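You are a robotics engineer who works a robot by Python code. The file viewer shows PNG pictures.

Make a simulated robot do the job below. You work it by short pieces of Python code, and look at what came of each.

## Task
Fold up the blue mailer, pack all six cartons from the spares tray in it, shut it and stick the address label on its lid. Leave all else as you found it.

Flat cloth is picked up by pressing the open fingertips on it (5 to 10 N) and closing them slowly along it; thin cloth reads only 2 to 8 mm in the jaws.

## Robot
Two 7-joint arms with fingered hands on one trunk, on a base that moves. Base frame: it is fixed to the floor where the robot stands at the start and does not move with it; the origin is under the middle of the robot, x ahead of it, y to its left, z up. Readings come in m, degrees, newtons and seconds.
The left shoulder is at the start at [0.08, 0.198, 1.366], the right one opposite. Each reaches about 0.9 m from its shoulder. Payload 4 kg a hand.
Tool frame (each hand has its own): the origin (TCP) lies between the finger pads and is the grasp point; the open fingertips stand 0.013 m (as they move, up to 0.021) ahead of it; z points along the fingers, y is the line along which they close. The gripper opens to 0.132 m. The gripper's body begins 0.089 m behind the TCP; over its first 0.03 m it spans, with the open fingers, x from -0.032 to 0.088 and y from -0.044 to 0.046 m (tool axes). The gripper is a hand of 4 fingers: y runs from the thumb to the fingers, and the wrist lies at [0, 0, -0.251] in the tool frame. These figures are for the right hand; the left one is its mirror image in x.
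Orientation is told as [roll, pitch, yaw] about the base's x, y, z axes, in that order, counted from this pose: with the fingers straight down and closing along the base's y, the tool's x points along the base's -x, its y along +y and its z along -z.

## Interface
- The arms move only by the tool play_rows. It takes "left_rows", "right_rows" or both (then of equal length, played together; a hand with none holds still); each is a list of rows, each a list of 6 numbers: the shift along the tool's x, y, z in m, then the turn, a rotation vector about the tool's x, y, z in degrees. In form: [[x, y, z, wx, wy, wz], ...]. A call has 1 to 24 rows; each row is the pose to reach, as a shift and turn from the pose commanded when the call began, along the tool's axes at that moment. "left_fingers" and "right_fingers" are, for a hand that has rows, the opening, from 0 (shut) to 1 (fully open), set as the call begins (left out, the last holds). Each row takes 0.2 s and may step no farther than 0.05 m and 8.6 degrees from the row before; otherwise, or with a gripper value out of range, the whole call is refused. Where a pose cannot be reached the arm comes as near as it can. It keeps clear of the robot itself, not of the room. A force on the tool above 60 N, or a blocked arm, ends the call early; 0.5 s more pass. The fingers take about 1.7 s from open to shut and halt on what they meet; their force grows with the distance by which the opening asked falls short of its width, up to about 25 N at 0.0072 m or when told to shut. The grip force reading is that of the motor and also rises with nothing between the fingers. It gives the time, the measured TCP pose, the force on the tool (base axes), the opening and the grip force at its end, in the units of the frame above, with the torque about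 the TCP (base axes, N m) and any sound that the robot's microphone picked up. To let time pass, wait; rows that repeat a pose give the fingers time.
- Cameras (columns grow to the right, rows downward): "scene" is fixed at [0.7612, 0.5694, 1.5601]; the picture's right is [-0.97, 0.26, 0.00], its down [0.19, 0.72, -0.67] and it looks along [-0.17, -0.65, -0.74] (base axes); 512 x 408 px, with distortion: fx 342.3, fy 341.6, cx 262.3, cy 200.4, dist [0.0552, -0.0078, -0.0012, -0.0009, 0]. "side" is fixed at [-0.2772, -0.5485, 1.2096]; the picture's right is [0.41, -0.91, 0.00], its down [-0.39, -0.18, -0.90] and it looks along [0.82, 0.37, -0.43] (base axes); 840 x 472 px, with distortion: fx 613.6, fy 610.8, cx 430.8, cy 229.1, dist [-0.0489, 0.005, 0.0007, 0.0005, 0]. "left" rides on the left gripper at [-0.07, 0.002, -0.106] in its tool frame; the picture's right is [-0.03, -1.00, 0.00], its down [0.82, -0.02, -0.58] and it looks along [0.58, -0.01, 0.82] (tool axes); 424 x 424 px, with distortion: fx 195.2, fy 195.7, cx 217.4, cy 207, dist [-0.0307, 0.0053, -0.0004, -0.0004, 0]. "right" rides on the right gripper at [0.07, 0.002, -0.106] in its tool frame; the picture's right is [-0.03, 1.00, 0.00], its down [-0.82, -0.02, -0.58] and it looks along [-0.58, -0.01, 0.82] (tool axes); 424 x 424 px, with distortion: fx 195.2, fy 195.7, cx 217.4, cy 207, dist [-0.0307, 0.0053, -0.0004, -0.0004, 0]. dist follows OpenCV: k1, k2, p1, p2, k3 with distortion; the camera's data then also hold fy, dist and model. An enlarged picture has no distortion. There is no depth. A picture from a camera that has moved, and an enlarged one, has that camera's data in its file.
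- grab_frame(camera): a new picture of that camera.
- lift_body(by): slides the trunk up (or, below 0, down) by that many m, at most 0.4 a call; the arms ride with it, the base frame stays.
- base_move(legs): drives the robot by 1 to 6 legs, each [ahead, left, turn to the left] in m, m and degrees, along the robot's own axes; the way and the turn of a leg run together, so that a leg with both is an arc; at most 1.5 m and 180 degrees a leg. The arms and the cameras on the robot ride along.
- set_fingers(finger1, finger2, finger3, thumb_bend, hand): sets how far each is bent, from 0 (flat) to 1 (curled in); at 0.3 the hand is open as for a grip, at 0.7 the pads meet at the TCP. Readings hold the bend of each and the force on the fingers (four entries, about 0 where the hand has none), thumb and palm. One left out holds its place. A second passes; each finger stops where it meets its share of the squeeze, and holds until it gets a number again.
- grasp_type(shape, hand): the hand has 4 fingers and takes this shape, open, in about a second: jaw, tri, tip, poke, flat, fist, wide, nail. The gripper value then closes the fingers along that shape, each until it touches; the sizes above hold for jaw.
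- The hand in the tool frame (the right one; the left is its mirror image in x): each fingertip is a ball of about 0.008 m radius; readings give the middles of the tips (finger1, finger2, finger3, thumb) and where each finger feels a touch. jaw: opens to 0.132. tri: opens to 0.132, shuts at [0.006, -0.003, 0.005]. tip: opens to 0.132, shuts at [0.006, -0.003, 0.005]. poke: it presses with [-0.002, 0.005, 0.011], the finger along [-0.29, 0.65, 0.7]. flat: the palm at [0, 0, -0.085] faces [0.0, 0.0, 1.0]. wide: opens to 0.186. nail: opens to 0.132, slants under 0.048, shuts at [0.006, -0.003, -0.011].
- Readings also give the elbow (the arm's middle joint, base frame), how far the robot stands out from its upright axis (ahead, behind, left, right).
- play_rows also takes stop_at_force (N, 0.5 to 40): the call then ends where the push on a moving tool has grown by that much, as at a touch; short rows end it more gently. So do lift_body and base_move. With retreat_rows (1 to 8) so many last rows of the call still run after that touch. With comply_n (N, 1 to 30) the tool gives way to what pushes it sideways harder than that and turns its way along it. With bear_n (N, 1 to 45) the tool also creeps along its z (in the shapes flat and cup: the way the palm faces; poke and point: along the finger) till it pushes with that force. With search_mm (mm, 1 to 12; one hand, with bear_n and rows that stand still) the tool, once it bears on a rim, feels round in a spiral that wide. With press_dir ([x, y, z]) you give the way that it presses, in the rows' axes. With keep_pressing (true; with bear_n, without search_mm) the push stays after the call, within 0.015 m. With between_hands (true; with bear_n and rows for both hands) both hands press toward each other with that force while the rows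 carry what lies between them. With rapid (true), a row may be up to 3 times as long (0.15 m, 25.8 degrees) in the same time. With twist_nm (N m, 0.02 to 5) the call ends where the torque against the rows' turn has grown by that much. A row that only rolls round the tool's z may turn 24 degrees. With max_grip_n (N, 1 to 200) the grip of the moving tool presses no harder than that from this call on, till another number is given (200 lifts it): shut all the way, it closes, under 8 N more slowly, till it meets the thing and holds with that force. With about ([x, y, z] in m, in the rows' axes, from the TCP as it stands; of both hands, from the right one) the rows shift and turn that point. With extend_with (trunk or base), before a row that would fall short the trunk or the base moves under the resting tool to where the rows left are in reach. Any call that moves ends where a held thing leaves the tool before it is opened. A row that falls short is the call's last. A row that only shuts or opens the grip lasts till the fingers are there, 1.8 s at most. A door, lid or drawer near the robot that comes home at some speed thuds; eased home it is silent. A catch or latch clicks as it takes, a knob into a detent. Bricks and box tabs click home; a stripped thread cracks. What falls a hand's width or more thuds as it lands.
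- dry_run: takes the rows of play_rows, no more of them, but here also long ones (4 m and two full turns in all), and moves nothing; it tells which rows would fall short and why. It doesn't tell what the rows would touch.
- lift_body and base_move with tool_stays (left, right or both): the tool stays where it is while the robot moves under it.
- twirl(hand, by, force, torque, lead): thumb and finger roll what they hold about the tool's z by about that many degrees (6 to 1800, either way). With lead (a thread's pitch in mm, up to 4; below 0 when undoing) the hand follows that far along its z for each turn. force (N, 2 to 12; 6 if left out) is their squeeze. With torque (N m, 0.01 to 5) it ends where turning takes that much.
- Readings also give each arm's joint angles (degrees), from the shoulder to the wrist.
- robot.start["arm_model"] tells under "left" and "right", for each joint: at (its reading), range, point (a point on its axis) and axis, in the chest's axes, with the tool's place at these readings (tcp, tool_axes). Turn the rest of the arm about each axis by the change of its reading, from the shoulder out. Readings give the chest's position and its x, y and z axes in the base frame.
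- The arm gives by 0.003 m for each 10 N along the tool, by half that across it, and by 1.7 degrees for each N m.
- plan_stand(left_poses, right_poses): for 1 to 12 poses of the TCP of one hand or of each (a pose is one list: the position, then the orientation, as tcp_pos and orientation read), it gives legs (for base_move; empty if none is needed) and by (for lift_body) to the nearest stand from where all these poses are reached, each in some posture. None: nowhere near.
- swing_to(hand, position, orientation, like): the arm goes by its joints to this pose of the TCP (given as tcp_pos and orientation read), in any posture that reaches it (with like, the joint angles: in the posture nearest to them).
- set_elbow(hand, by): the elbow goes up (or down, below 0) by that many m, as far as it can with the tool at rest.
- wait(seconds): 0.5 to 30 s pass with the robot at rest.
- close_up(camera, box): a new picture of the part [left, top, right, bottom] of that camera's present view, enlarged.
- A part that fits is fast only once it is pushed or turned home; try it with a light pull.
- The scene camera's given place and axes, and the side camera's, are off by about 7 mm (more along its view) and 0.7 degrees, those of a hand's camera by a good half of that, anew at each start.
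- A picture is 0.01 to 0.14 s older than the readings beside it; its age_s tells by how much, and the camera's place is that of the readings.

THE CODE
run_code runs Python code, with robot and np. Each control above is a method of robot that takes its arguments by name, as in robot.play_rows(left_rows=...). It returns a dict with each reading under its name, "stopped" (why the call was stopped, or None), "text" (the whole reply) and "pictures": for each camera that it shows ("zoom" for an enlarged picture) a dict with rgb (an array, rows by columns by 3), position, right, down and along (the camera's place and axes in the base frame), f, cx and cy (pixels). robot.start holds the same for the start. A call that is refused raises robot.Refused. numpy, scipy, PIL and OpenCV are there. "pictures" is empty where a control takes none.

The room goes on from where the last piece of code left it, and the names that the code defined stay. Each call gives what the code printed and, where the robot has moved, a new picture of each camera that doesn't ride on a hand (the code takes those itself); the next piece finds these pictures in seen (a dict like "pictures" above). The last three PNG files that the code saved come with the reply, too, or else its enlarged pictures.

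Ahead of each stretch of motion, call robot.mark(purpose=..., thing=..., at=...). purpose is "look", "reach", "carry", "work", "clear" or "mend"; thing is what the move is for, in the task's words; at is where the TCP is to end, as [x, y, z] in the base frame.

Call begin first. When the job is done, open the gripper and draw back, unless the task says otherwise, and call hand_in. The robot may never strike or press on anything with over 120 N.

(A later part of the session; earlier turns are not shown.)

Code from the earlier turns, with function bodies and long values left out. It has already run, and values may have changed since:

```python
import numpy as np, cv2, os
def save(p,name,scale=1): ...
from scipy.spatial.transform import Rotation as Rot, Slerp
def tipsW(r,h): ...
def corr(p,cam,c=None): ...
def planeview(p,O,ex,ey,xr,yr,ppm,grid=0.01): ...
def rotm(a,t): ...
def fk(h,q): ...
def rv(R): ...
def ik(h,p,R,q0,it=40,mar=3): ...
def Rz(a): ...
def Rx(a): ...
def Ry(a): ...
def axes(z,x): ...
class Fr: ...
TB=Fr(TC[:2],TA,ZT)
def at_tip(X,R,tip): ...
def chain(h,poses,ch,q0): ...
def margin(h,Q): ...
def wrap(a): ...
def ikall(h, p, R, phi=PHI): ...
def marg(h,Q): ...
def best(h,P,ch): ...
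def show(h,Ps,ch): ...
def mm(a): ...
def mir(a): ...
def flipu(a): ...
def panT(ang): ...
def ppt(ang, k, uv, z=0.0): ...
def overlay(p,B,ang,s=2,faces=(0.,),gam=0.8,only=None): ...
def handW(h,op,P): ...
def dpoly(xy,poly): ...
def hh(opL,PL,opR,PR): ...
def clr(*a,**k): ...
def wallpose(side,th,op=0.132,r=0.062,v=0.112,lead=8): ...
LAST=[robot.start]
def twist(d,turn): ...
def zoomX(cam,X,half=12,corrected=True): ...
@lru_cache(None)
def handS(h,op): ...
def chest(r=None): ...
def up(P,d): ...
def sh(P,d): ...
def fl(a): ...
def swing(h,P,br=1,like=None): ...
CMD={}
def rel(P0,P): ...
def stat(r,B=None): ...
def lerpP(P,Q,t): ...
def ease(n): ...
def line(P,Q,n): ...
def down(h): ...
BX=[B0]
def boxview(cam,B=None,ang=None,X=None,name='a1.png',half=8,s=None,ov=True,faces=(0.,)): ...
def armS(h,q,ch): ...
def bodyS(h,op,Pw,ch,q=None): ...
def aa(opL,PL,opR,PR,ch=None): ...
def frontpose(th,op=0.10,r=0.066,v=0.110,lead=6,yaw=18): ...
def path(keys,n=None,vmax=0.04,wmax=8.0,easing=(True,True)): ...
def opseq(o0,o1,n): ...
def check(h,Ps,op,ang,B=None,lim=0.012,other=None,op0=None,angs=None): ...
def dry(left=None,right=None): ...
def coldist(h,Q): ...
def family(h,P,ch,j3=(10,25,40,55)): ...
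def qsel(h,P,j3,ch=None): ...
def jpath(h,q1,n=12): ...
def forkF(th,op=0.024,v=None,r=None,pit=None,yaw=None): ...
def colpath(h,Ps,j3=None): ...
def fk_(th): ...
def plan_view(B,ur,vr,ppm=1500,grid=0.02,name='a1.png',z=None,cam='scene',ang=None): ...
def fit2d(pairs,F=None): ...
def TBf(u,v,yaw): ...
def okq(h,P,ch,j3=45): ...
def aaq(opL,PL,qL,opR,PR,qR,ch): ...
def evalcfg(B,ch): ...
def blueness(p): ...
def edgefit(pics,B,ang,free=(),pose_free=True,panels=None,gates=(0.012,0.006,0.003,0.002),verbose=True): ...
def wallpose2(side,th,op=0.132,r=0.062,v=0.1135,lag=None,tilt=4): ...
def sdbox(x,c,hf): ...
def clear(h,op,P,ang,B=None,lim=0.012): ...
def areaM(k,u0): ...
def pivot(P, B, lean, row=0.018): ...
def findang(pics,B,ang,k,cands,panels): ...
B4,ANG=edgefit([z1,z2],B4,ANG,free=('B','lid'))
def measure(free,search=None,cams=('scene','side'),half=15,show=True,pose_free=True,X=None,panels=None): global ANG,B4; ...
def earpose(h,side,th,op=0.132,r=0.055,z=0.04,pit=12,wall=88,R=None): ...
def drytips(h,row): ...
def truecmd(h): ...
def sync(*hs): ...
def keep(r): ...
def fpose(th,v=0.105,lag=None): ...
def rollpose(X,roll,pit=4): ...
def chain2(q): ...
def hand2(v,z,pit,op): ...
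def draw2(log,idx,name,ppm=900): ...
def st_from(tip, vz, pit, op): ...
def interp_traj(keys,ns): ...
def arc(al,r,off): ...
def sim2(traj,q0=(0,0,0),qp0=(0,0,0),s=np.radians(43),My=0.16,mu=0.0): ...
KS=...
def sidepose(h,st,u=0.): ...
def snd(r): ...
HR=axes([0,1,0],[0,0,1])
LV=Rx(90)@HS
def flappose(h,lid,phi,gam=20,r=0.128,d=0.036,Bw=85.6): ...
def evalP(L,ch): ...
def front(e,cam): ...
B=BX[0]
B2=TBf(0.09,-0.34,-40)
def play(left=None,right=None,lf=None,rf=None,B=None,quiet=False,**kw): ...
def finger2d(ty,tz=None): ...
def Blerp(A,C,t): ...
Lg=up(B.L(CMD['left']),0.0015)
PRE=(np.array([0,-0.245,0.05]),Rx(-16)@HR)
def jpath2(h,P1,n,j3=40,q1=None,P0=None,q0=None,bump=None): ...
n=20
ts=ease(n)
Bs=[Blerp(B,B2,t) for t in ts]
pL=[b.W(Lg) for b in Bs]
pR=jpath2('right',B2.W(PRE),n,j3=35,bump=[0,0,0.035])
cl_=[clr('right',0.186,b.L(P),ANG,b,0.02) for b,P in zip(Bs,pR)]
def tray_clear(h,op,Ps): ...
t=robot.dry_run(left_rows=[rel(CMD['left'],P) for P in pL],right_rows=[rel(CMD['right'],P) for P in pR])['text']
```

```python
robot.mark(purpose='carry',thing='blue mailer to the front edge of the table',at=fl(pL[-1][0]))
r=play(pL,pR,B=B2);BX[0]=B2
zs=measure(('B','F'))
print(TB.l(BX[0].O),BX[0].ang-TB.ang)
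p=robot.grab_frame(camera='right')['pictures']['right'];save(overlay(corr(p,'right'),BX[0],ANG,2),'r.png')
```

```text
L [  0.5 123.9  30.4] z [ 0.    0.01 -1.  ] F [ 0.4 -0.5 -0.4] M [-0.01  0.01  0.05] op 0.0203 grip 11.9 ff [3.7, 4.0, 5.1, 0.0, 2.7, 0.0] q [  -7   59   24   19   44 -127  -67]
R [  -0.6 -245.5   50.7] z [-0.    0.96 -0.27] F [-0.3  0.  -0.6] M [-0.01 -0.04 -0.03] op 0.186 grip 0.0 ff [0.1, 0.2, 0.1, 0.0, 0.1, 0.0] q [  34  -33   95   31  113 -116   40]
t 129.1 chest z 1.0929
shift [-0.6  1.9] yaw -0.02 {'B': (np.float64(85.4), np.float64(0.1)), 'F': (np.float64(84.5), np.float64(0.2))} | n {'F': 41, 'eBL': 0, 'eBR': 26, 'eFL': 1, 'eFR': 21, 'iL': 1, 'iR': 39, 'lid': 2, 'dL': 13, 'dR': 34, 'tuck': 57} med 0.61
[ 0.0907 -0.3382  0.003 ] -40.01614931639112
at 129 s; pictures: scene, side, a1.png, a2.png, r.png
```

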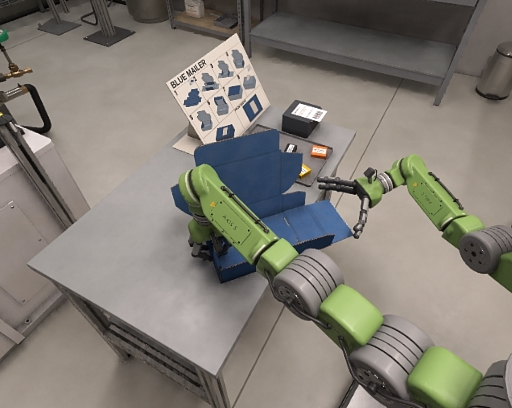

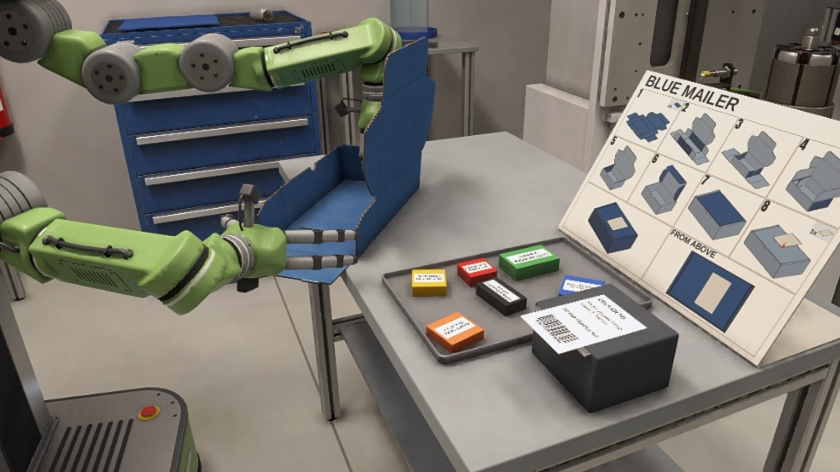

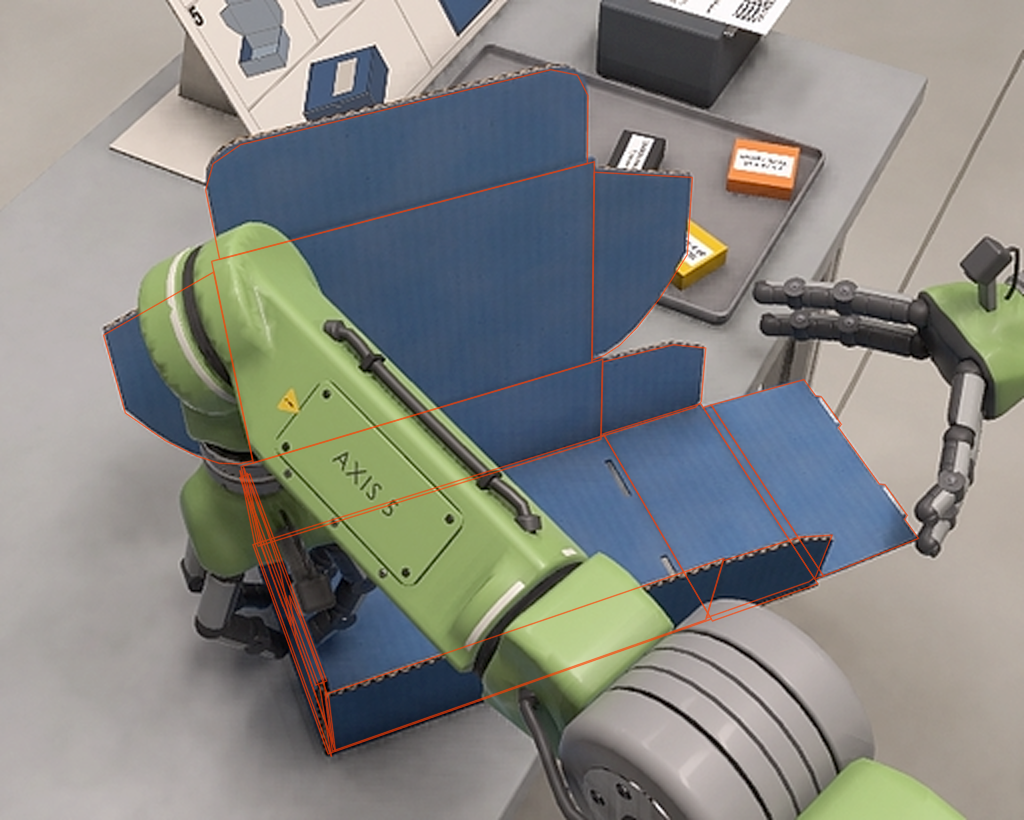

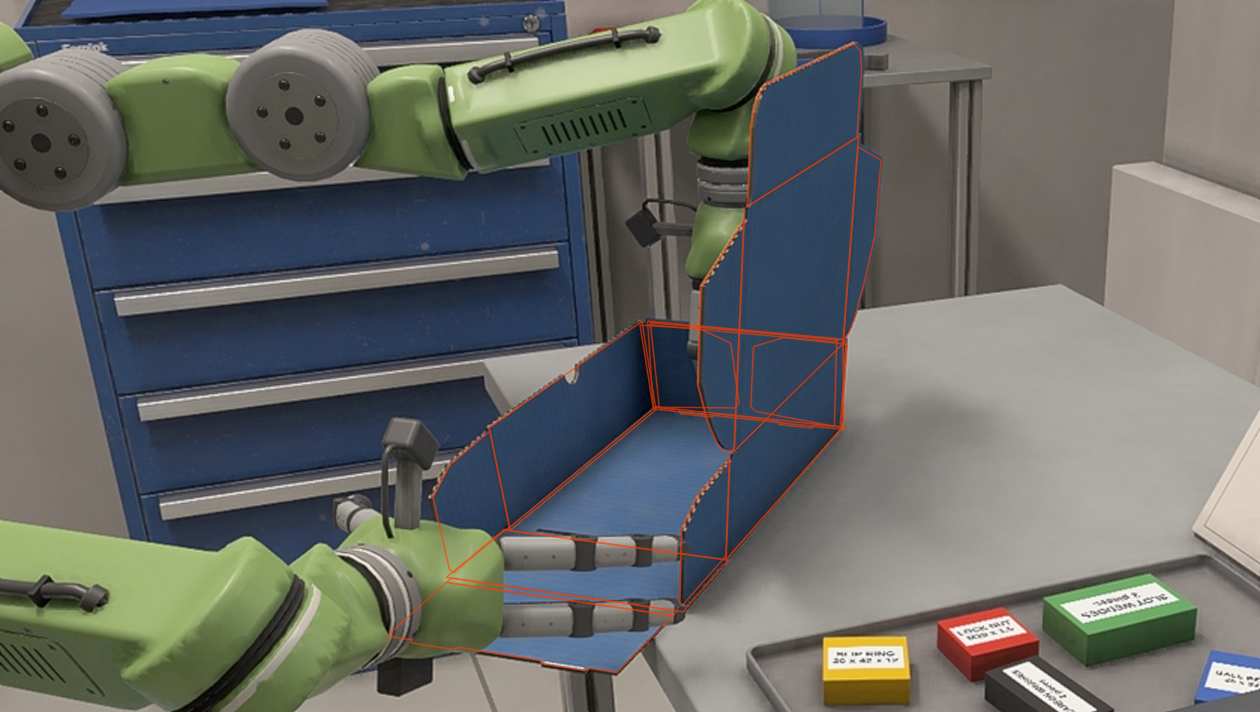

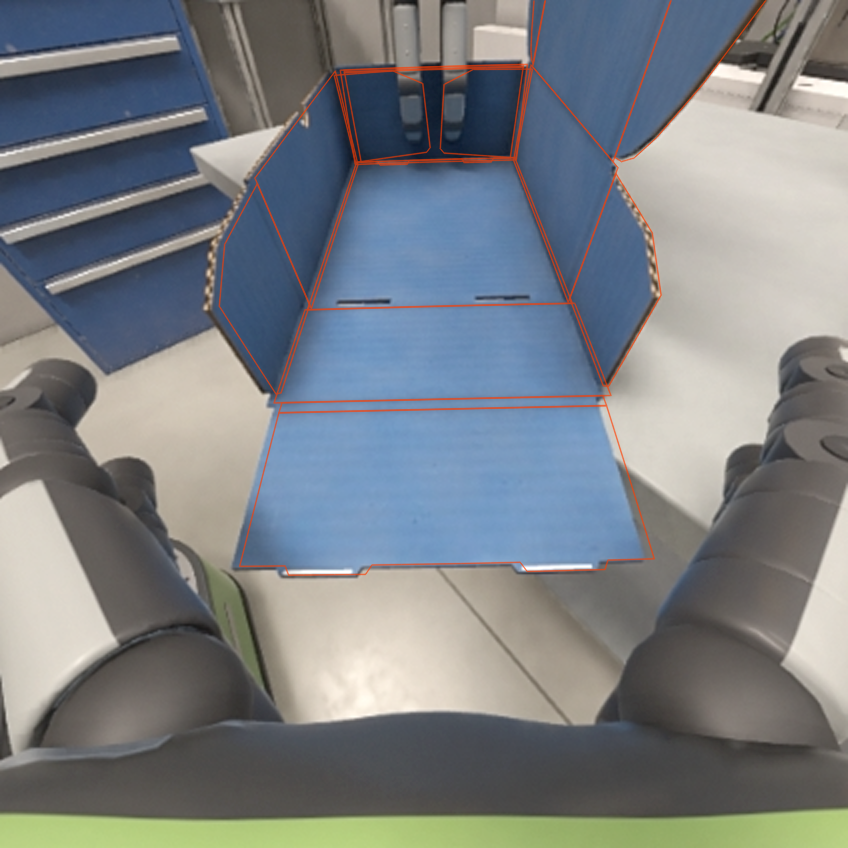

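```python
B=BX[0];RE=Rx(-16)@HR;U0=-0.0015
def E(v,z=0.036): return (np.array([U0,v,z]),RE)
print('now',coldist('right',np.radians(LAST[0]['right_joint angles'])))
for P in [E(-0.245,0.05),E(-0.18),E(-0.15),E(-0.12),E(-0.09)]+[sidepose('right',k) for k in KS]:
    print((P[0]*1000).round(),family('right',B.W(P),chest(),(45,70,94)))
for op,v in ((0.116,0.034),(0.12,0.033),(0.132,0.028)):
    P=(np.array([0.006,v,0.013]),LV);print(op,clr('left',op,P,dict(ANG),B,0.02),aa(op,B.W(P),0.044,B.W(sidepose('right',KS[-1]))),aa(op,B.W(P),0.044,B.W(sidepose('right',KS[-3]))),np.degrees(np.arctan2(*np.diff(finger2d(op/2+0.008)[-2:],axis=0)[0])))
```

```text
now 0.07473824462675052
[  -2. -245.   50.] J3=44 J2=-13 m=40 col=125 | J3=70 J2=-25 m=24 col=93 | J3=93 J2=-33 m=1 col=73
[  -2. -180.   36.] J3=46 J2=-14 m=48 col=121 | J3=71 J2=-25 m=23 col=90 | J3=94 J2=-32 m=0 col=72
[  -2. -150.   36.] J3=45 J2=-13 m=49 col=124 | J3=70 J2=-24 m=24 col=94 | J3=93 J2=-31 m=1 col=76
[  -2. -120.   36.] J3=44 J2=-11 m=50 col=130 | J3=69 J2=-22 m=25 col=100 | J3=94 J2=-29 m=0 col=83
[ -2. -90.  36.] J3=46 J2=-10 m=48 col=133 | J3=70 J2=-21 m=24 col=105 | J3=94 J2=-26 m=0 col=92
[   0. -301.  -52.] J3=46 J2=-9 m=30 col=136 | J3=70 J2=-11 m=4 col=131 | J3=71 J2=-11 m=1 col=133
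[   0. -267.  -46.] J3=45 J2=-11 m=33 col=130 | J3=70 J2=-15 m=11 col=120 | J3=75 J2=-14 m=0 col=124
[   0. -248.  -20.] J3=44 J2=-13 m=34 col=126 | J3=70 J2=-20 m=22 col=107 | J3=83 J2=-18 m=0 col=111
[   0. -236.    6.] J3=44 J2=-14 m=36 col=122 | J3=70 J2=-23 m=24 col=99 | J3=90 J2=-23 m=2 col=98
[   0. -219.   31.] J3=45 J2=-15 m=40 col=119 | J3=69 J2=-24 m=25 col=94 | J3=94 J2=-28 m=0 col=85
[   0. -202.   52.] J3=43 J2=-14 m=44 col=123 | J3=68 J2=-25 m=26 col=92 | J3=93 J2=-31 m=1 col=76
[   0. -182.   71.] J3=46 J2=-14 m=48 col=122 | J3=70 J2=-25 m=24 col=91 | J3=94 J2=-32 m=0 col=72
[   0. -144.   85.] J3=46 J2=-11 m=48 col=130 | J3=71 J2=-23 m=23 col=97 | J3=94 J2=-31 m=0 col=76
[   0. -126.   87.] J3=45 J2=-5 m=49 col=146 | J3=70 J2=-18 m=24 col=111 | J3=94 J2=-28 m=0 col=86
[   0. -115.   85.] J3=43 J2=5 m=29 col=178 | J3=69 J2=-7 m=25 col=142 | J3=93 J2=-17 m=1 col=117
[   0. -108.   77.] J3=46 J2=14 m=1 col=201 | J3=70 J2=3 m=21 col=173 | J3=93 J2=-2 m=1 col=158
[   0. -103.   62.] J3=63 J2=18 m=1 col=209 | J3=70 J2=17 m=11 col=205 | J3=87 J2=17 m=0 col=207
[   0. -104.   37.] J3=57 J2=21 m=0 col=215 | J3=70 J2=19 m=17 col=209 | J3=81 J2=20 m=0 col=212
0.116 {'base': (-0.2, 'f+1-1.3'), 'eBL': (8.0, 'f+1-1.1'), 'eFL': (8.0, 'f-1-1.1'), 'oL': (11.0, 'f+1-1.1'), 'sL': (15.2, 'f+1-1.0'), 'iL': (4.6, 'f+1-1.1'), 'table': (2.8, 'f+1+1.3')} (7, 'f-1+1.1', 'f+1+1.1') (37, 'f+1+1.0', 'f-1+1.3') -10.043193406220482
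0.12 {'base': (-0.2, 'f+1-1.3'), 'eBL': (8.2, 'f+1-1.1'), 'eFL': (8.2, 'f-1-1.1'), 'oL': (11.2, 'f+1-1.1'), 'sL': (16.2, 'f+1-1.0'), 'iL': (4.9, 'f+1-1.1'), 'table': (2.8, 'f+1+1.3')} (5, 'f-1+1.1', 'f+1+1.1') (36, 'f+1+1.0', 'f-1+1.3') -7.104457160446806
0.132 {'base': (-0.2, 'f+1-1.3'), 'eBL': (11.0, 'f+1-1.3'), 'eFL': (11.0, 'f-1-1.3'), 'oL': (14.0, 'f+1-1.3'), 'iL': (7.6, 'f+1-1.3'), 'table': (2.8, 'f+1+1.3')} (0, 'f+1+1.1', 'f-1+1.1') (33, 'f+1+1.0', 'f-1+1.3') 3.182818275240453
at 129 s; pictures: none, as the robot has not moved
```

```python
for op,v,u in ((0.06,0.046,0.0),(0.08,0.040,0.0),(0.10,0.036,0.0),(0.10,0.036,-0.018),(0.12,0.032,-0.018),(0.132,0.028,-0.018),(0.132,0.028,0.018)):
    P=(np.array([u,v,0.013]),LV);print(op,u,clr('left',op,P,dict(ANG),B,0.008),aa(op,B.W(P),0.044,B.W(sidepose('right',KS[-1]))),aa(op,B.W(P),0.044,B.W(sidepose('right',KS[-2]))),best('left',B.W(P),chest())[0][1].round())
print(LAST[0]['right_elbow'])
```

```text
0.06 0.0 {'base': (-0.2, 'f+1-1.3'), 'iL': (6.2, 'f+1-1.0'), 'table': (2.8, 'f+1+1.3')} (25, 'f+1+1.0', 'f-1+1.1') (32, 'f+1+1.0', 'f-1+1.1') 28.0
0.08 0.0 {'base': (-0.3, 'f+1-1.3'), 'table': (2.7, 'f+1+1.3')} (16, 'f+1+1.0', 'f-1+1.1') (23, 'f+1+1.0', 'f-1+1.1') 28.0
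0.1 0.0 {'base': (-0.2, 'f+1-1.3'), 'iL': (6.5, 'f+1-1.1'), 'table': (2.8, 'f+1-1.3')} (9, 'f+1+1.0', 'f-1+1.1') (16, 'f+1+1.0', 'f-1+1.1') 28.0
0.1 -0.018 {'base': (-0.2, 'f+1-1.3'), 'iL': (6.5, 'f+1-1.1'), 'table': (2.8, 'f+1-1.3')} (15, 'f+1+1.0', 'f-1+1.1') (21, 'f+1+1.0', 'f-1+1.1') 23.0
0.12 -0.018 {'base': (-0.2, 'f+1-1.3'), 'iL': (5.9, 'f+1-1.1'), 'table': (2.8, 'f+1+1.3')} (10, 'f-1+1.1', 'f+1+1.1') (17, 'f+1+1.0', 'f-1+1.1') 23.0
0.132 -0.018 {'base': (-0.2, 'f+1-1.3'), 'iL': (7.6, 'f+1-1.3'), 'table': (2.8, 'f+1+1.3')} (7, 'f+1+1.1', 'f+1+1.1') (15, 'f+1+1.0', 'f-1+1.1') 23.0
0.132 0.018 {'base': (-0.2, 'f+1-1.3'), 'iL': (7.6, 'f+1-1.3'), 'table': (2.8, 'f+1+1.3')} (7, 'f+1+1.1', 'f-1+1.1') (15, 'f-1+1.0', 'f-1+1.1') 27.0
[0.1332, 0.2635, 0.9067]
at 129 s; pictures: none, as the robot has not moved
```

```python
c,a=chest()
HOLD=(np.array([0.004,0.041,0.013]),LV)
T_=[E(-0.245,0.05),E(-0.18),E(-0.09)]+[sidepose('right',KS[i]) for i in (0,1,3,6,8,10,12)]
for zc in (1.093,1.13,1.16,1.19,1.22):
    ch=(np.r_[c[:2],zc],a)
    print(zc,'L',[best('left',B.W(P),ch)[0][1].round() for P in (HOLD,up(HOLD,0.09),B.L(CMD['left']))],'R',[int(best('right',B.W(P),ch)[0][1]) for P in T_],[int(coldist('right',np.radians(qsel('right',B.W(P),94,ch)))*1000) for P in T_])
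```

```text
1.093 L [np.float64(28.0), np.float64(15.0), np.float64(25.0)] R [41, 50, 48, 30, 33, 36, 49, 49, 21, 15] [73, 72, 92, 133, 124, 99, 72, 87, 158, 212]
1.13 L [np.float64(32.0), np.float64(22.0), np.float64(22.0)] R [43, 47, 51, 32, 34, 37, 50, 47, 27, 21] [77, 78, 99, 151, 142, 112, 77, 84, 149, 206]
1.16 L [np.float64(26.0), np.float64(23.0), np.float64(22.0)] R [45, 49, 49, 32, 35, 37, 50, 50, 31, 27] [83, 87, 108, 170, 160, 125, 85, 84, 144, 203]
1.19 L [np.float64(27.0), np.float64(28.0), np.float64(17.0)] R [46, 51, 48, 26, 32, 38, 50, 53, 36, 29] [95, 98, 117, 197, 184, 140, 97, 87, 141, 201]
1.22 L [np.float64(24.0), np.float64(32.0), np.float64(10.0)] R [49, 51, 47, 13, 22, 38, 50, 51, 41, 33] [104, 108, 127, 237, 220, 159, 107, 93, 140, 200]
at 129 s; pictures: none, as the robot has not moved
```

```python
robot.mark(purpose='reach',thing='right ears of the blue mailer',at=fl(B.W(E(-0.18))[0]))
r=keep(robot.lift_body(by=0.065,tool_stays='both'));sync();stat(r,B)
print('col',coldist('right',np.radians(LAST[0]['right_joint angles'])))
zs=measure(('B','F'),show=False);B=BX[0]
cl=B.L(CMD['left']);print(cl[0])
kL=[cl,(np.array([0.001,0.121,0.08]),LV),(np.array([0.002,0.10,0.108]),LV),(np.array([0.003,0.055,0.108]),LV),(np.array([0.004,0.041,0.075]),LV),(np.array([0.004,0.041,0.016]),LV)]
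pL=[CMD['left']]+path([B.W(k) for k in kL],vmax=0.03)+[B.W(up(HOLD,-0.004)),B.W(up(HOLD,-0.009))]
pR=path([CMD['right'],B.W(E(-0.21,0.039)),B.W(E(-0.181))],len(pL))
check('left',pL[1:-2],0.075,ANG,B,0.012,(0.186,pR),op0=0.03);check('right',pR,0.186,ANG,B,0.02);print(colpath('right',pR));dry(pL,pR)
```

```text
| right hand out of reach, approached as far as the arm can: row 1
L [  1.1 123.   30.6] z [ 0.    0.01 -1.  ] F [ 0.5  0.  -0.2] M [-0.02  0.01  0.01] op 0.0203 grip 11.6 ff [3.4, 4.2, 4.8, 0.0, 2.8, 0.0] q [  -7   58   22   18   41 -120  -71]
R [   1.8 -245.7   48.4] z [-0.    0.96 -0.27] F [-0.3 -0.6  0.6] M [ 0.01 -0.01  0.  ] op 0.186 grip 0.1 ff [0.0, 0.0, 0.0, 0.0, 0.1, 0.0] q [  34  -31   93   26  112 -114   33]
t 132.2 chest z 1.1255
col 0.07914821423533244
shift [-0.8  1. ] yaw -0.09 {'B': (np.float64(85.2), np.float64(0.0)), 'F': (np.float64(84.9), np.float64(0.2))} | n {'F': 40, 'eBL': 0, 'eBR': 27, 'eFL': 1, 'eFR': 21, 'iL': 1, 'iR': 35, 'lid': 2, 'dL': 28, 'dR': 34, 'tuck': 67} med 0.44
[0.0016 0.1214 0.0298]
left 10 rows; step [0.028 0.489] margin 22 (5, array([ -14.,   51.,   34.,   25.,   56., -142.,  -50.])) 
   clear {'sL': (10.2, 'f+1-1.0', 8), 'iL': (8.7, 'f+1-1.0', 8), 'base': (2.8, 'f+1-1.3', 9), 'table': (5.8, 'f+1+1.3', 9)} 
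   arms (180, 'f+1+1.1', 'f+1+1.3', 9)
right 13 rows; step [0.006 0.05 ] margin 44 (0, array([  34.,  -15.,   47.,   72.,  117., -120.,   54.])) 
   clear {'eBR': (-1.6, 'f+1+1.2', 12), 'eFR': (0.6, 'f+1-1.2', 12), 'table': (16.7, 'f-1+1.3', 12), 'oR': (19.0, 'f-1+1.2', 12)} 
   arms (999,)
[79, 78, 77, 76, 75, 75, 74, 74, 74, 74, 75, 75, 76]
DRY: every row is in reach
left fingertips at the last pose, as now bent (base frame): [[0.665, 0.037, 0.764], [0.669, 0.001, 0.764], [0.69, 0.004, 0.764], [0.686, 0.041, 0.764]]
right fingertips at the last pose, as now bent (base frame): [[0.462, -0.104, 0.818], [0.452, -0.105, 0.784], [0.426, 0.097, 0.784], [0.435, 0.097, 0.819]]
at 132 s; pictures: scene, side, 509_zoom.png, 510_zoom.png
```

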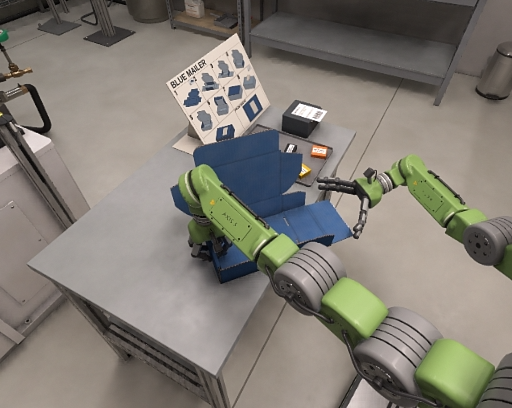

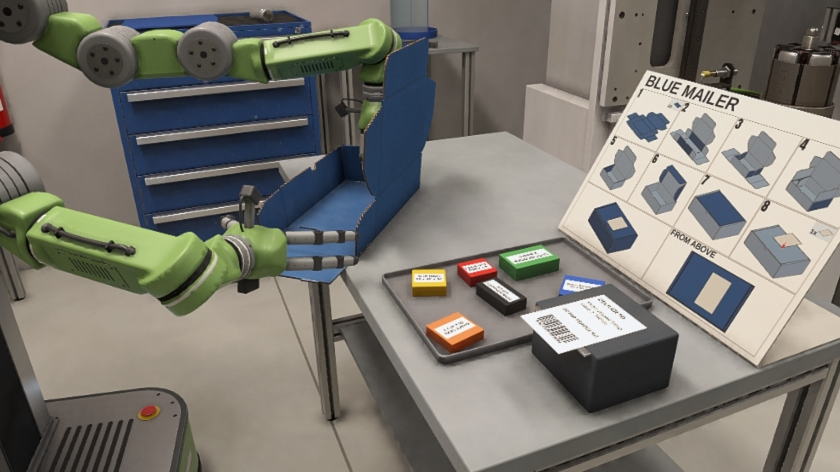

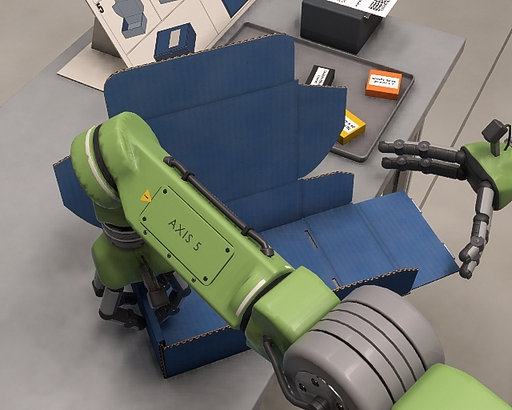

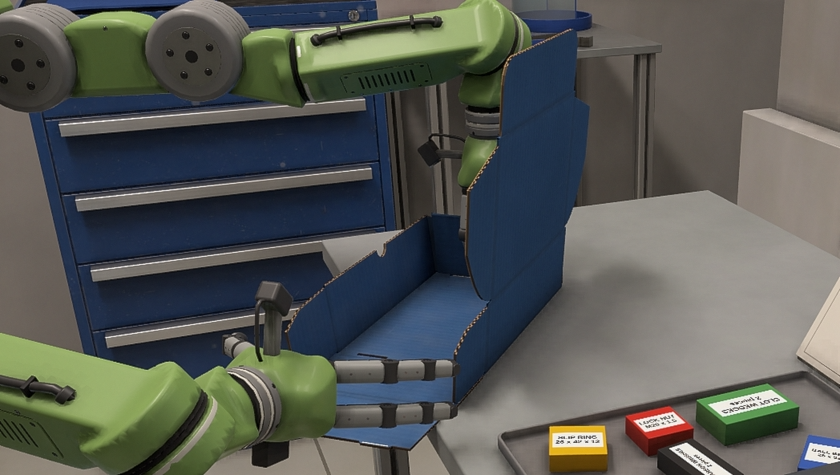

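```python
print(LAST[0]['right_elbow'])
r=keep(robot.set_elbow(hand='right',by=-0.07));sync();stat(r,B)
print('col',coldist('right',np.radians(LAST[0]['right_joint angles'])),LAST[0]['right_elbow'])
```

```text
[0.133, 0.259, 0.9339]
L [  1.4 122.   30.5] z [ 0.    0.01 -1.  ] F [-0.4  0.9  0.8] M [-0.03  0.    0.04] op 0.0203 grip 11.7 ff [3.5, 4.2, 4.8, 0.0, 2.8, 0.0] q [  -7   59   26   13   41 -121  -70]
R [   2.8 -246.6   48.6] z [-0.    0.96 -0.27] F [-0.3 -0.9  0.3] M [-0.03 -0.01  0.03] op 0.186 grip 0.0 ff [0.1, 0.0, 0.0, 0.0, 0.0, 0.0] q [  34  -32   90   34  113 -116   40]
t 133.3 chest z 1.1023
col 0.077975325095357 [0.1321, 0.2645, 0.9047]
at 133 s; pictures: scene, side
```

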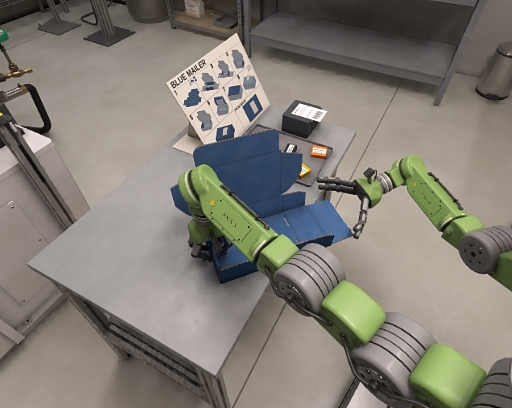

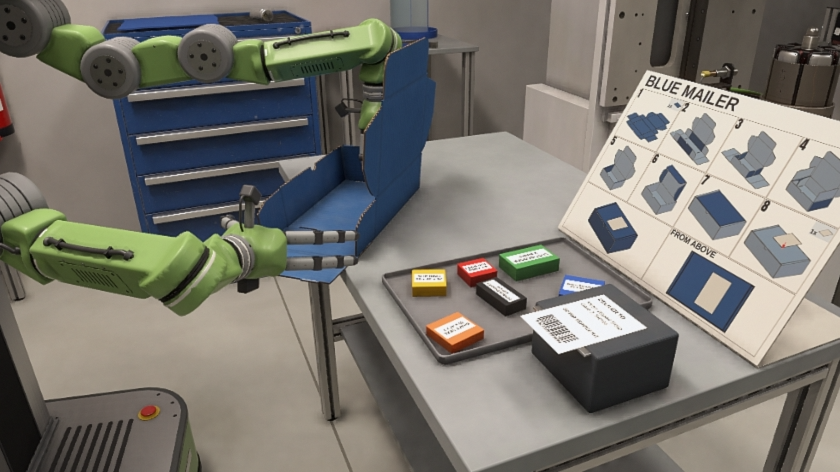

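```python
Pt=B.W(E(-0.215,0.05));q1=qsel('right',Pt,48);print(q1.round())
J=jpath('right',q1,9)
for P in J: print((B.l(P[0])*1000).round(),B.L(P)[1][:,2].round(2),clr('right',0.186,B.L(P),ANG,B,0.02))
```

```text
[  29.  -16.   48.   76.  113. -116.   57.]
[   4. -243.   49.] [-0.    0.96 -0.27] {}
[   6. -239.   48.] [-0.    0.96 -0.28] {}
[   6. -235.   47.] [-0.    0.96 -0.28] {}
[   6. -231.   46.] [-0.    0.96 -0.28] {}
[   6. -227.   46.] [ 0.    0.96 -0.28] {}
[   4. -223.   47.] [ 0.    0.96 -0.28] {}
[   1. -219.   48.] [ 0.    0.96 -0.28] {}
[  -2. -214.   50.] [ 0.    0.96 -0.28] {}
at 133 s; pictures: none, as the robot has not moved
```

```python
robot.mark(purpose='reach',thing='right ears of the blue mailer',at=fl(Pt[0]))
r=swing('right',Pt,like=q1);sync();stat(r,B)
print('col',coldist('right',np.radians(LAST[0]['right_joint angles'])))
if not r['stopped']:
    cl=B.L(CMD['left']);kL[0]=cl
    pL=[CMD['left']]+path([B.W(k) for k in kL],vmax=0.03)+[B.W(up(HOLD,-0.004)),B.W(up(HOLD,-0.009))]
    pR=[CMD['right']]*4+path([CMD['right'],B.W(E(-0.188))],len(pL)-4)
    robot.mark(purpose='reach',thing='floor of the blue mailer (hold it down)',at=fl(B.W(HOLD)[0]))
    r=play(pL,pR,lf=0.075)
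    zs=measure(('B','F'));B=BX[0]
    print(np.round(B.l(tipsW(r,'right'))*1000,1))
    p=robot.grab_frame(camera='right')['pictures']['right'];save(overlay(corr(p,'right'),BX[0],ANG,2),'r.png')
```

```text
L [  1.6 122.1  30.6] z [ 0.    0.01 -1.  ] F [ 0.7 -0.1 -0.2] M [-0.05  0.03  0.  ] op 0.0203 grip 11.4 ff [3.4, 4.2, 4.7, 0.0, 2.9, 0.0] q [  -7   59   26   13   41 -121  -70]
R [  -1.5 -214.9   49.4] z [ 0.    0.96 -0.27] F [ 0.2 -0.4 -0.8] M [0.   0.   0.01] op 0.186 grip 0.0 ff [0.0, 0.0, 0.0, 0.0, 0.0, 0.1] q [  29  -33   90   36  110 -110   39]
t 134.8 chest z 1.1023
col 0.07229981792884123
L [ 3.6 42.2 14.8] z [ 0.01 -0.   -1.  ] F [-6.5 -0.2 20.1] M [-0.18  0.02 -0.02] op 0.0754 grip 0.2 ff [7.2, 4.2, 8.0, 0.1, 0.1, 0.0] q [ -14   47   41   10   42 -121  -64]
R [  -0.9 -189.4   36.3] z [ 0.    0.96 -0.27] F [-0.  -0.1  0.2] M [-0.05  0.01  0.01] op 0.186 grip 0.0 ff [0.1, 0.0, 0.0, 0.0, 0.0, 0.0] q [  25  -31   87   36  106 -104   35]
t 139.9 chest z 1.1019
shift [0.2 0.3] yaw -0.06 {'B': (np.float64(85.2), np.float64(0.1)), 'F': (np.float64(84.9), np.float64(0.2))} | n {'F': 40, 'eBL': 0, 'eBR': 20, 'eFL': 1, 'eFR': 10, 'iL': 2, 'iR': 31, 'lid': 3, 'dL': 31, 'dR': 34, 'tuck': 70} med 0.48
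[[ 101.  -196.2   57.8]
 [ 100.7 -207.2   22.2]
 [-102.9 -208.    22.2]
 [-102.1 -197.7   56.9]]
at 140 s; pictures: scene, side, a1.png, a2.png, r.png
```

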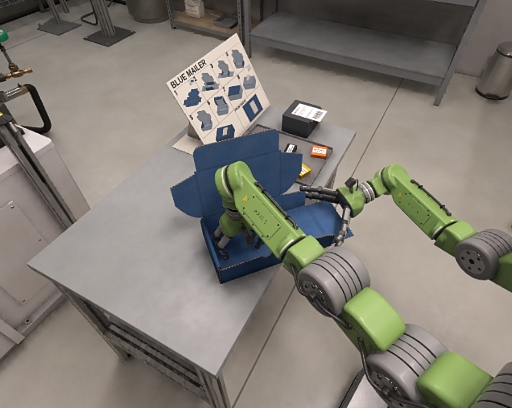

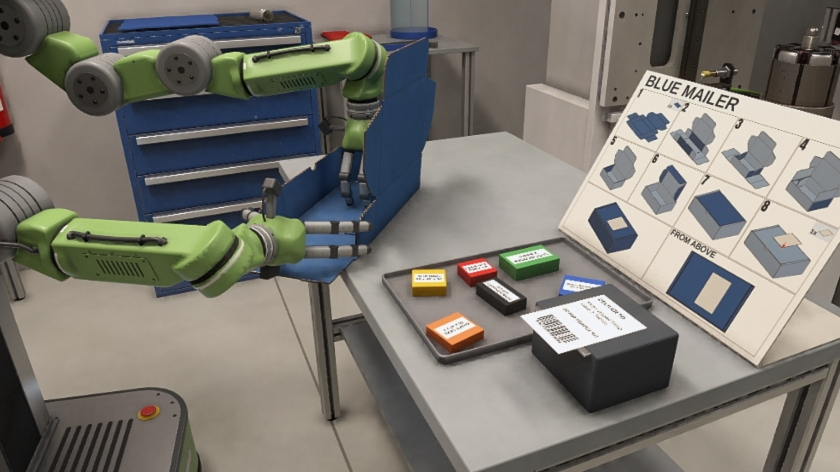

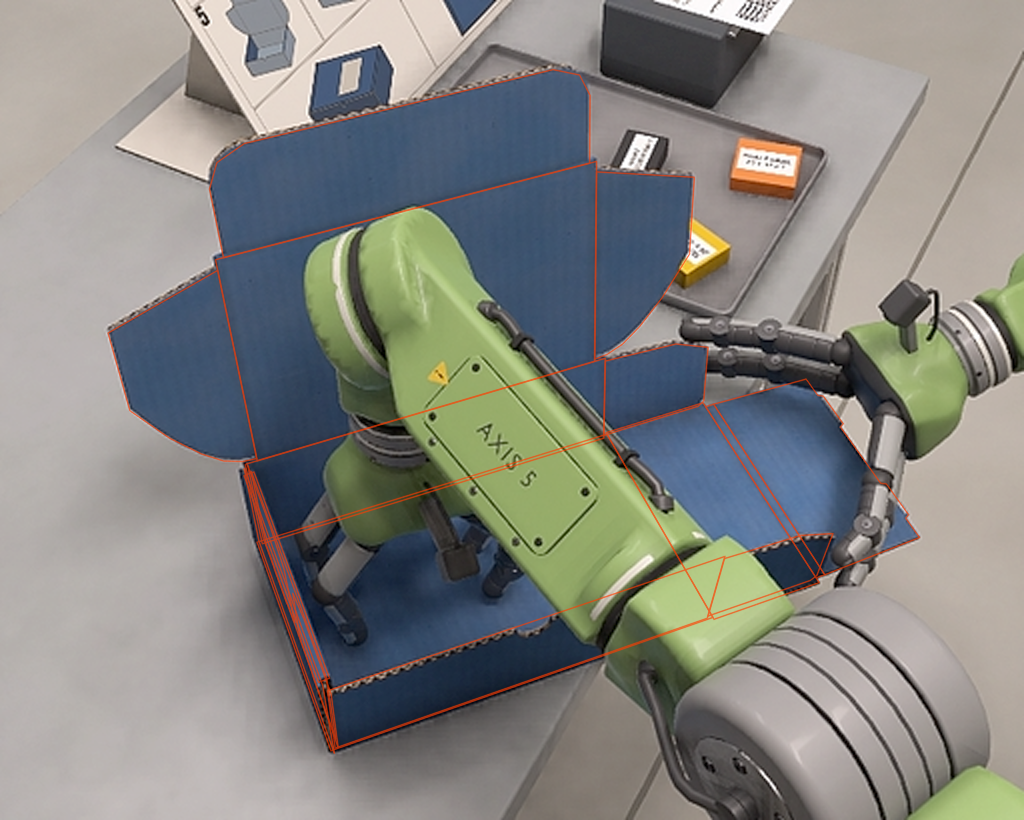

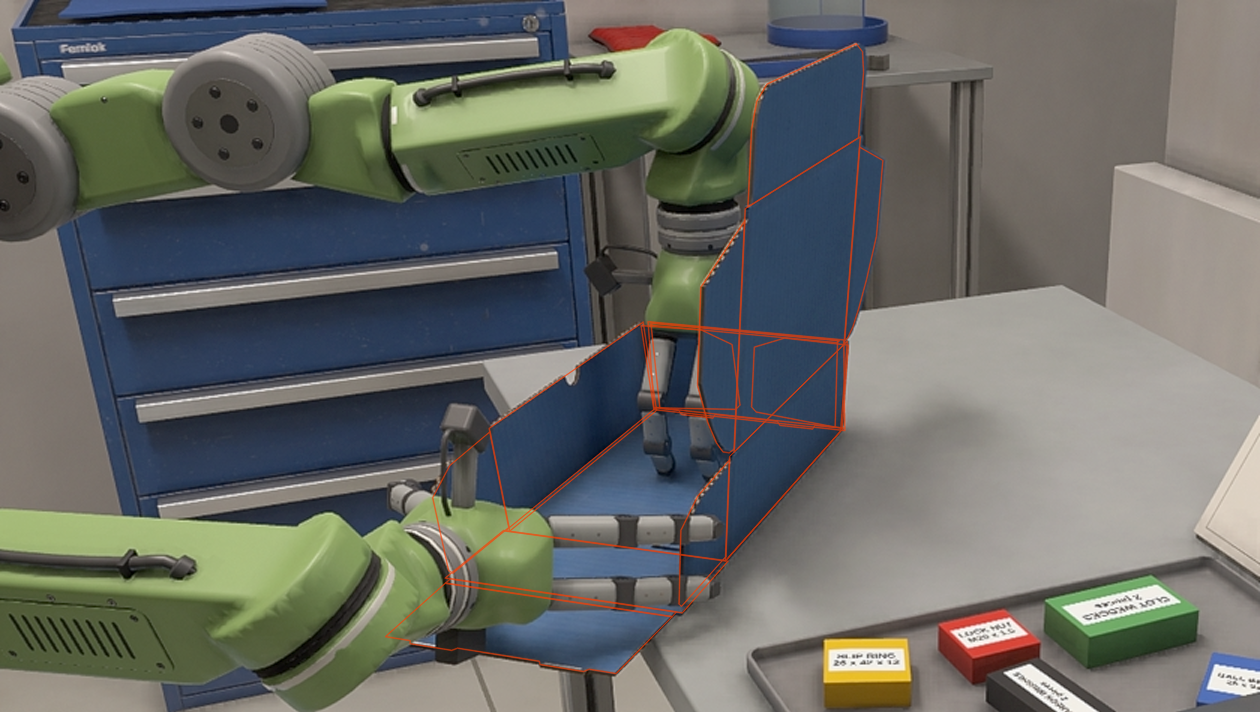

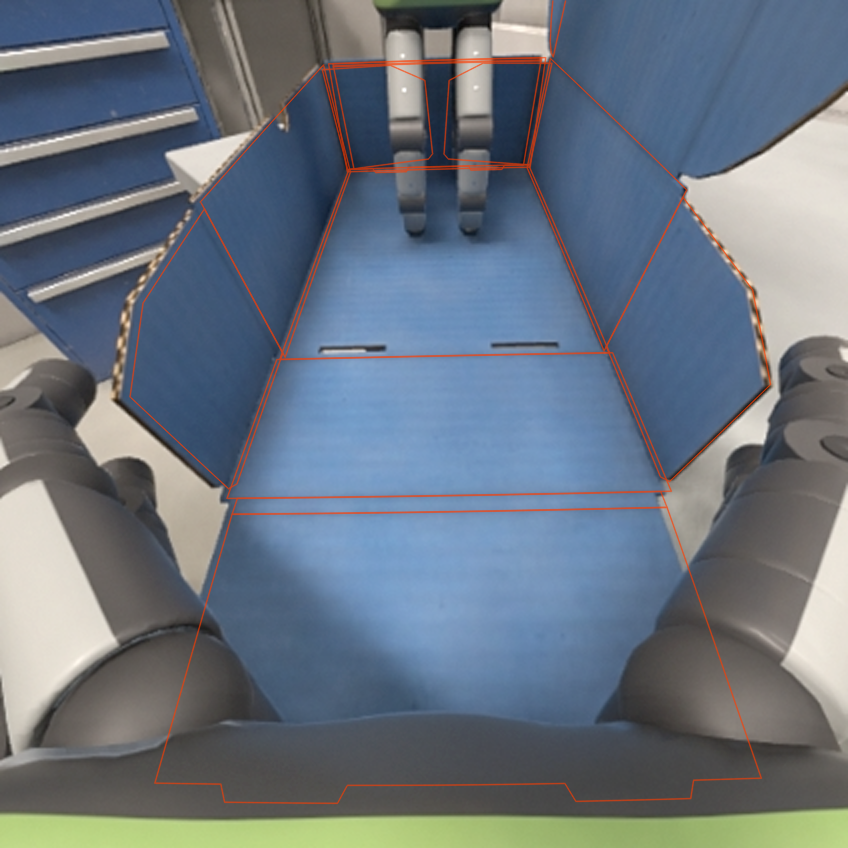

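```python
U0=-0.001
vs=[-0.185,-0.182,-0.180,-0.177,-0.174,-0.169,-0.163,-0.155,-0.143,-0.129,-0.115,-0.104,-0.097,-0.095]
pR=[B.W(E(v,0.035)) for v in vs]
robot.mark(purpose='work',thing='blue mailer: fold both right ears in',at=fl(pR[-1][0]))
r=play(right=pR,rf=0.044)
print(r['right_fingertips']);print(np.round(B.l(tipsW(r,'right'))*1000,1))
ANG.update(eBR=130,eFR=130)
zs=measure(('B','F','eBR','eFR'),{'eBR':(100,145,['eBR']),'eFR':(100,145,['eFR'])});B=BX[0]
p=robot.grab_frame(camera='right')['pictures']['right'];save(overlay(corr(p,'right'),BX[0],ANG,2),'r.png')
```

```text
L [ 3.5 41.9 15. ] z [ 0.01  0.   -1.  ] F [-5.4  0.1 19.5] M [-0.14  0.06 -0.05] op 0.0758 grip 0.0 ff [8.3, 2.7, 8.3, 0.1, 0.0, 0.0] q [ -14   47   41   10   42 -121  -64]
R [  0.  -94.5  33.9] z [-0.    0.96 -0.27] F [-0.1 -0.7 -0.6] M [ 0.03 -0.03 -0.04] op 0.0398 grip 0.9 ff [0.8, 0.0, 0.0, 0.0, 0.7, 0.0] q [ 11 -24  81  34  98 -87  32]
t 143.2 chest z 1.1019
[[0.018, 0.0264, 0.0054], [-0.0181, 0.0262, 0.005], [-0.0178, -0.0272, 0.0055], [0.0182, -0.0272, 0.005]]
[[ 26.4 -84.4  49.8]
 [ 26.3 -94.5  15.2]
 [-27.1 -94.1  15.2]
 [-27.2 -84.9  50. ]]
shift [-0.1  0. ] yaw 0.03 {'B': (np.float64(85.1), np.float64(0.1)), 'F': (np.float64(85.2), np.float64(0.2)), 'eBR': (np.float64(130.3), np.float64(0.7)), 'eFR': (np.float64(130.1), np.float64(2.2))} | n {'F': 32, 'eBL': 0, 'eBR': 10, 'eFL': 1, 'eFR': 4, 'iL': 1, 'iR': 35, 'lid': 3, 'dL': 33, 'dR': 34, 'tuck': 68} med 0.47
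at 143 s; pictures: scene, side, a1.png, a2.png, r.png
```

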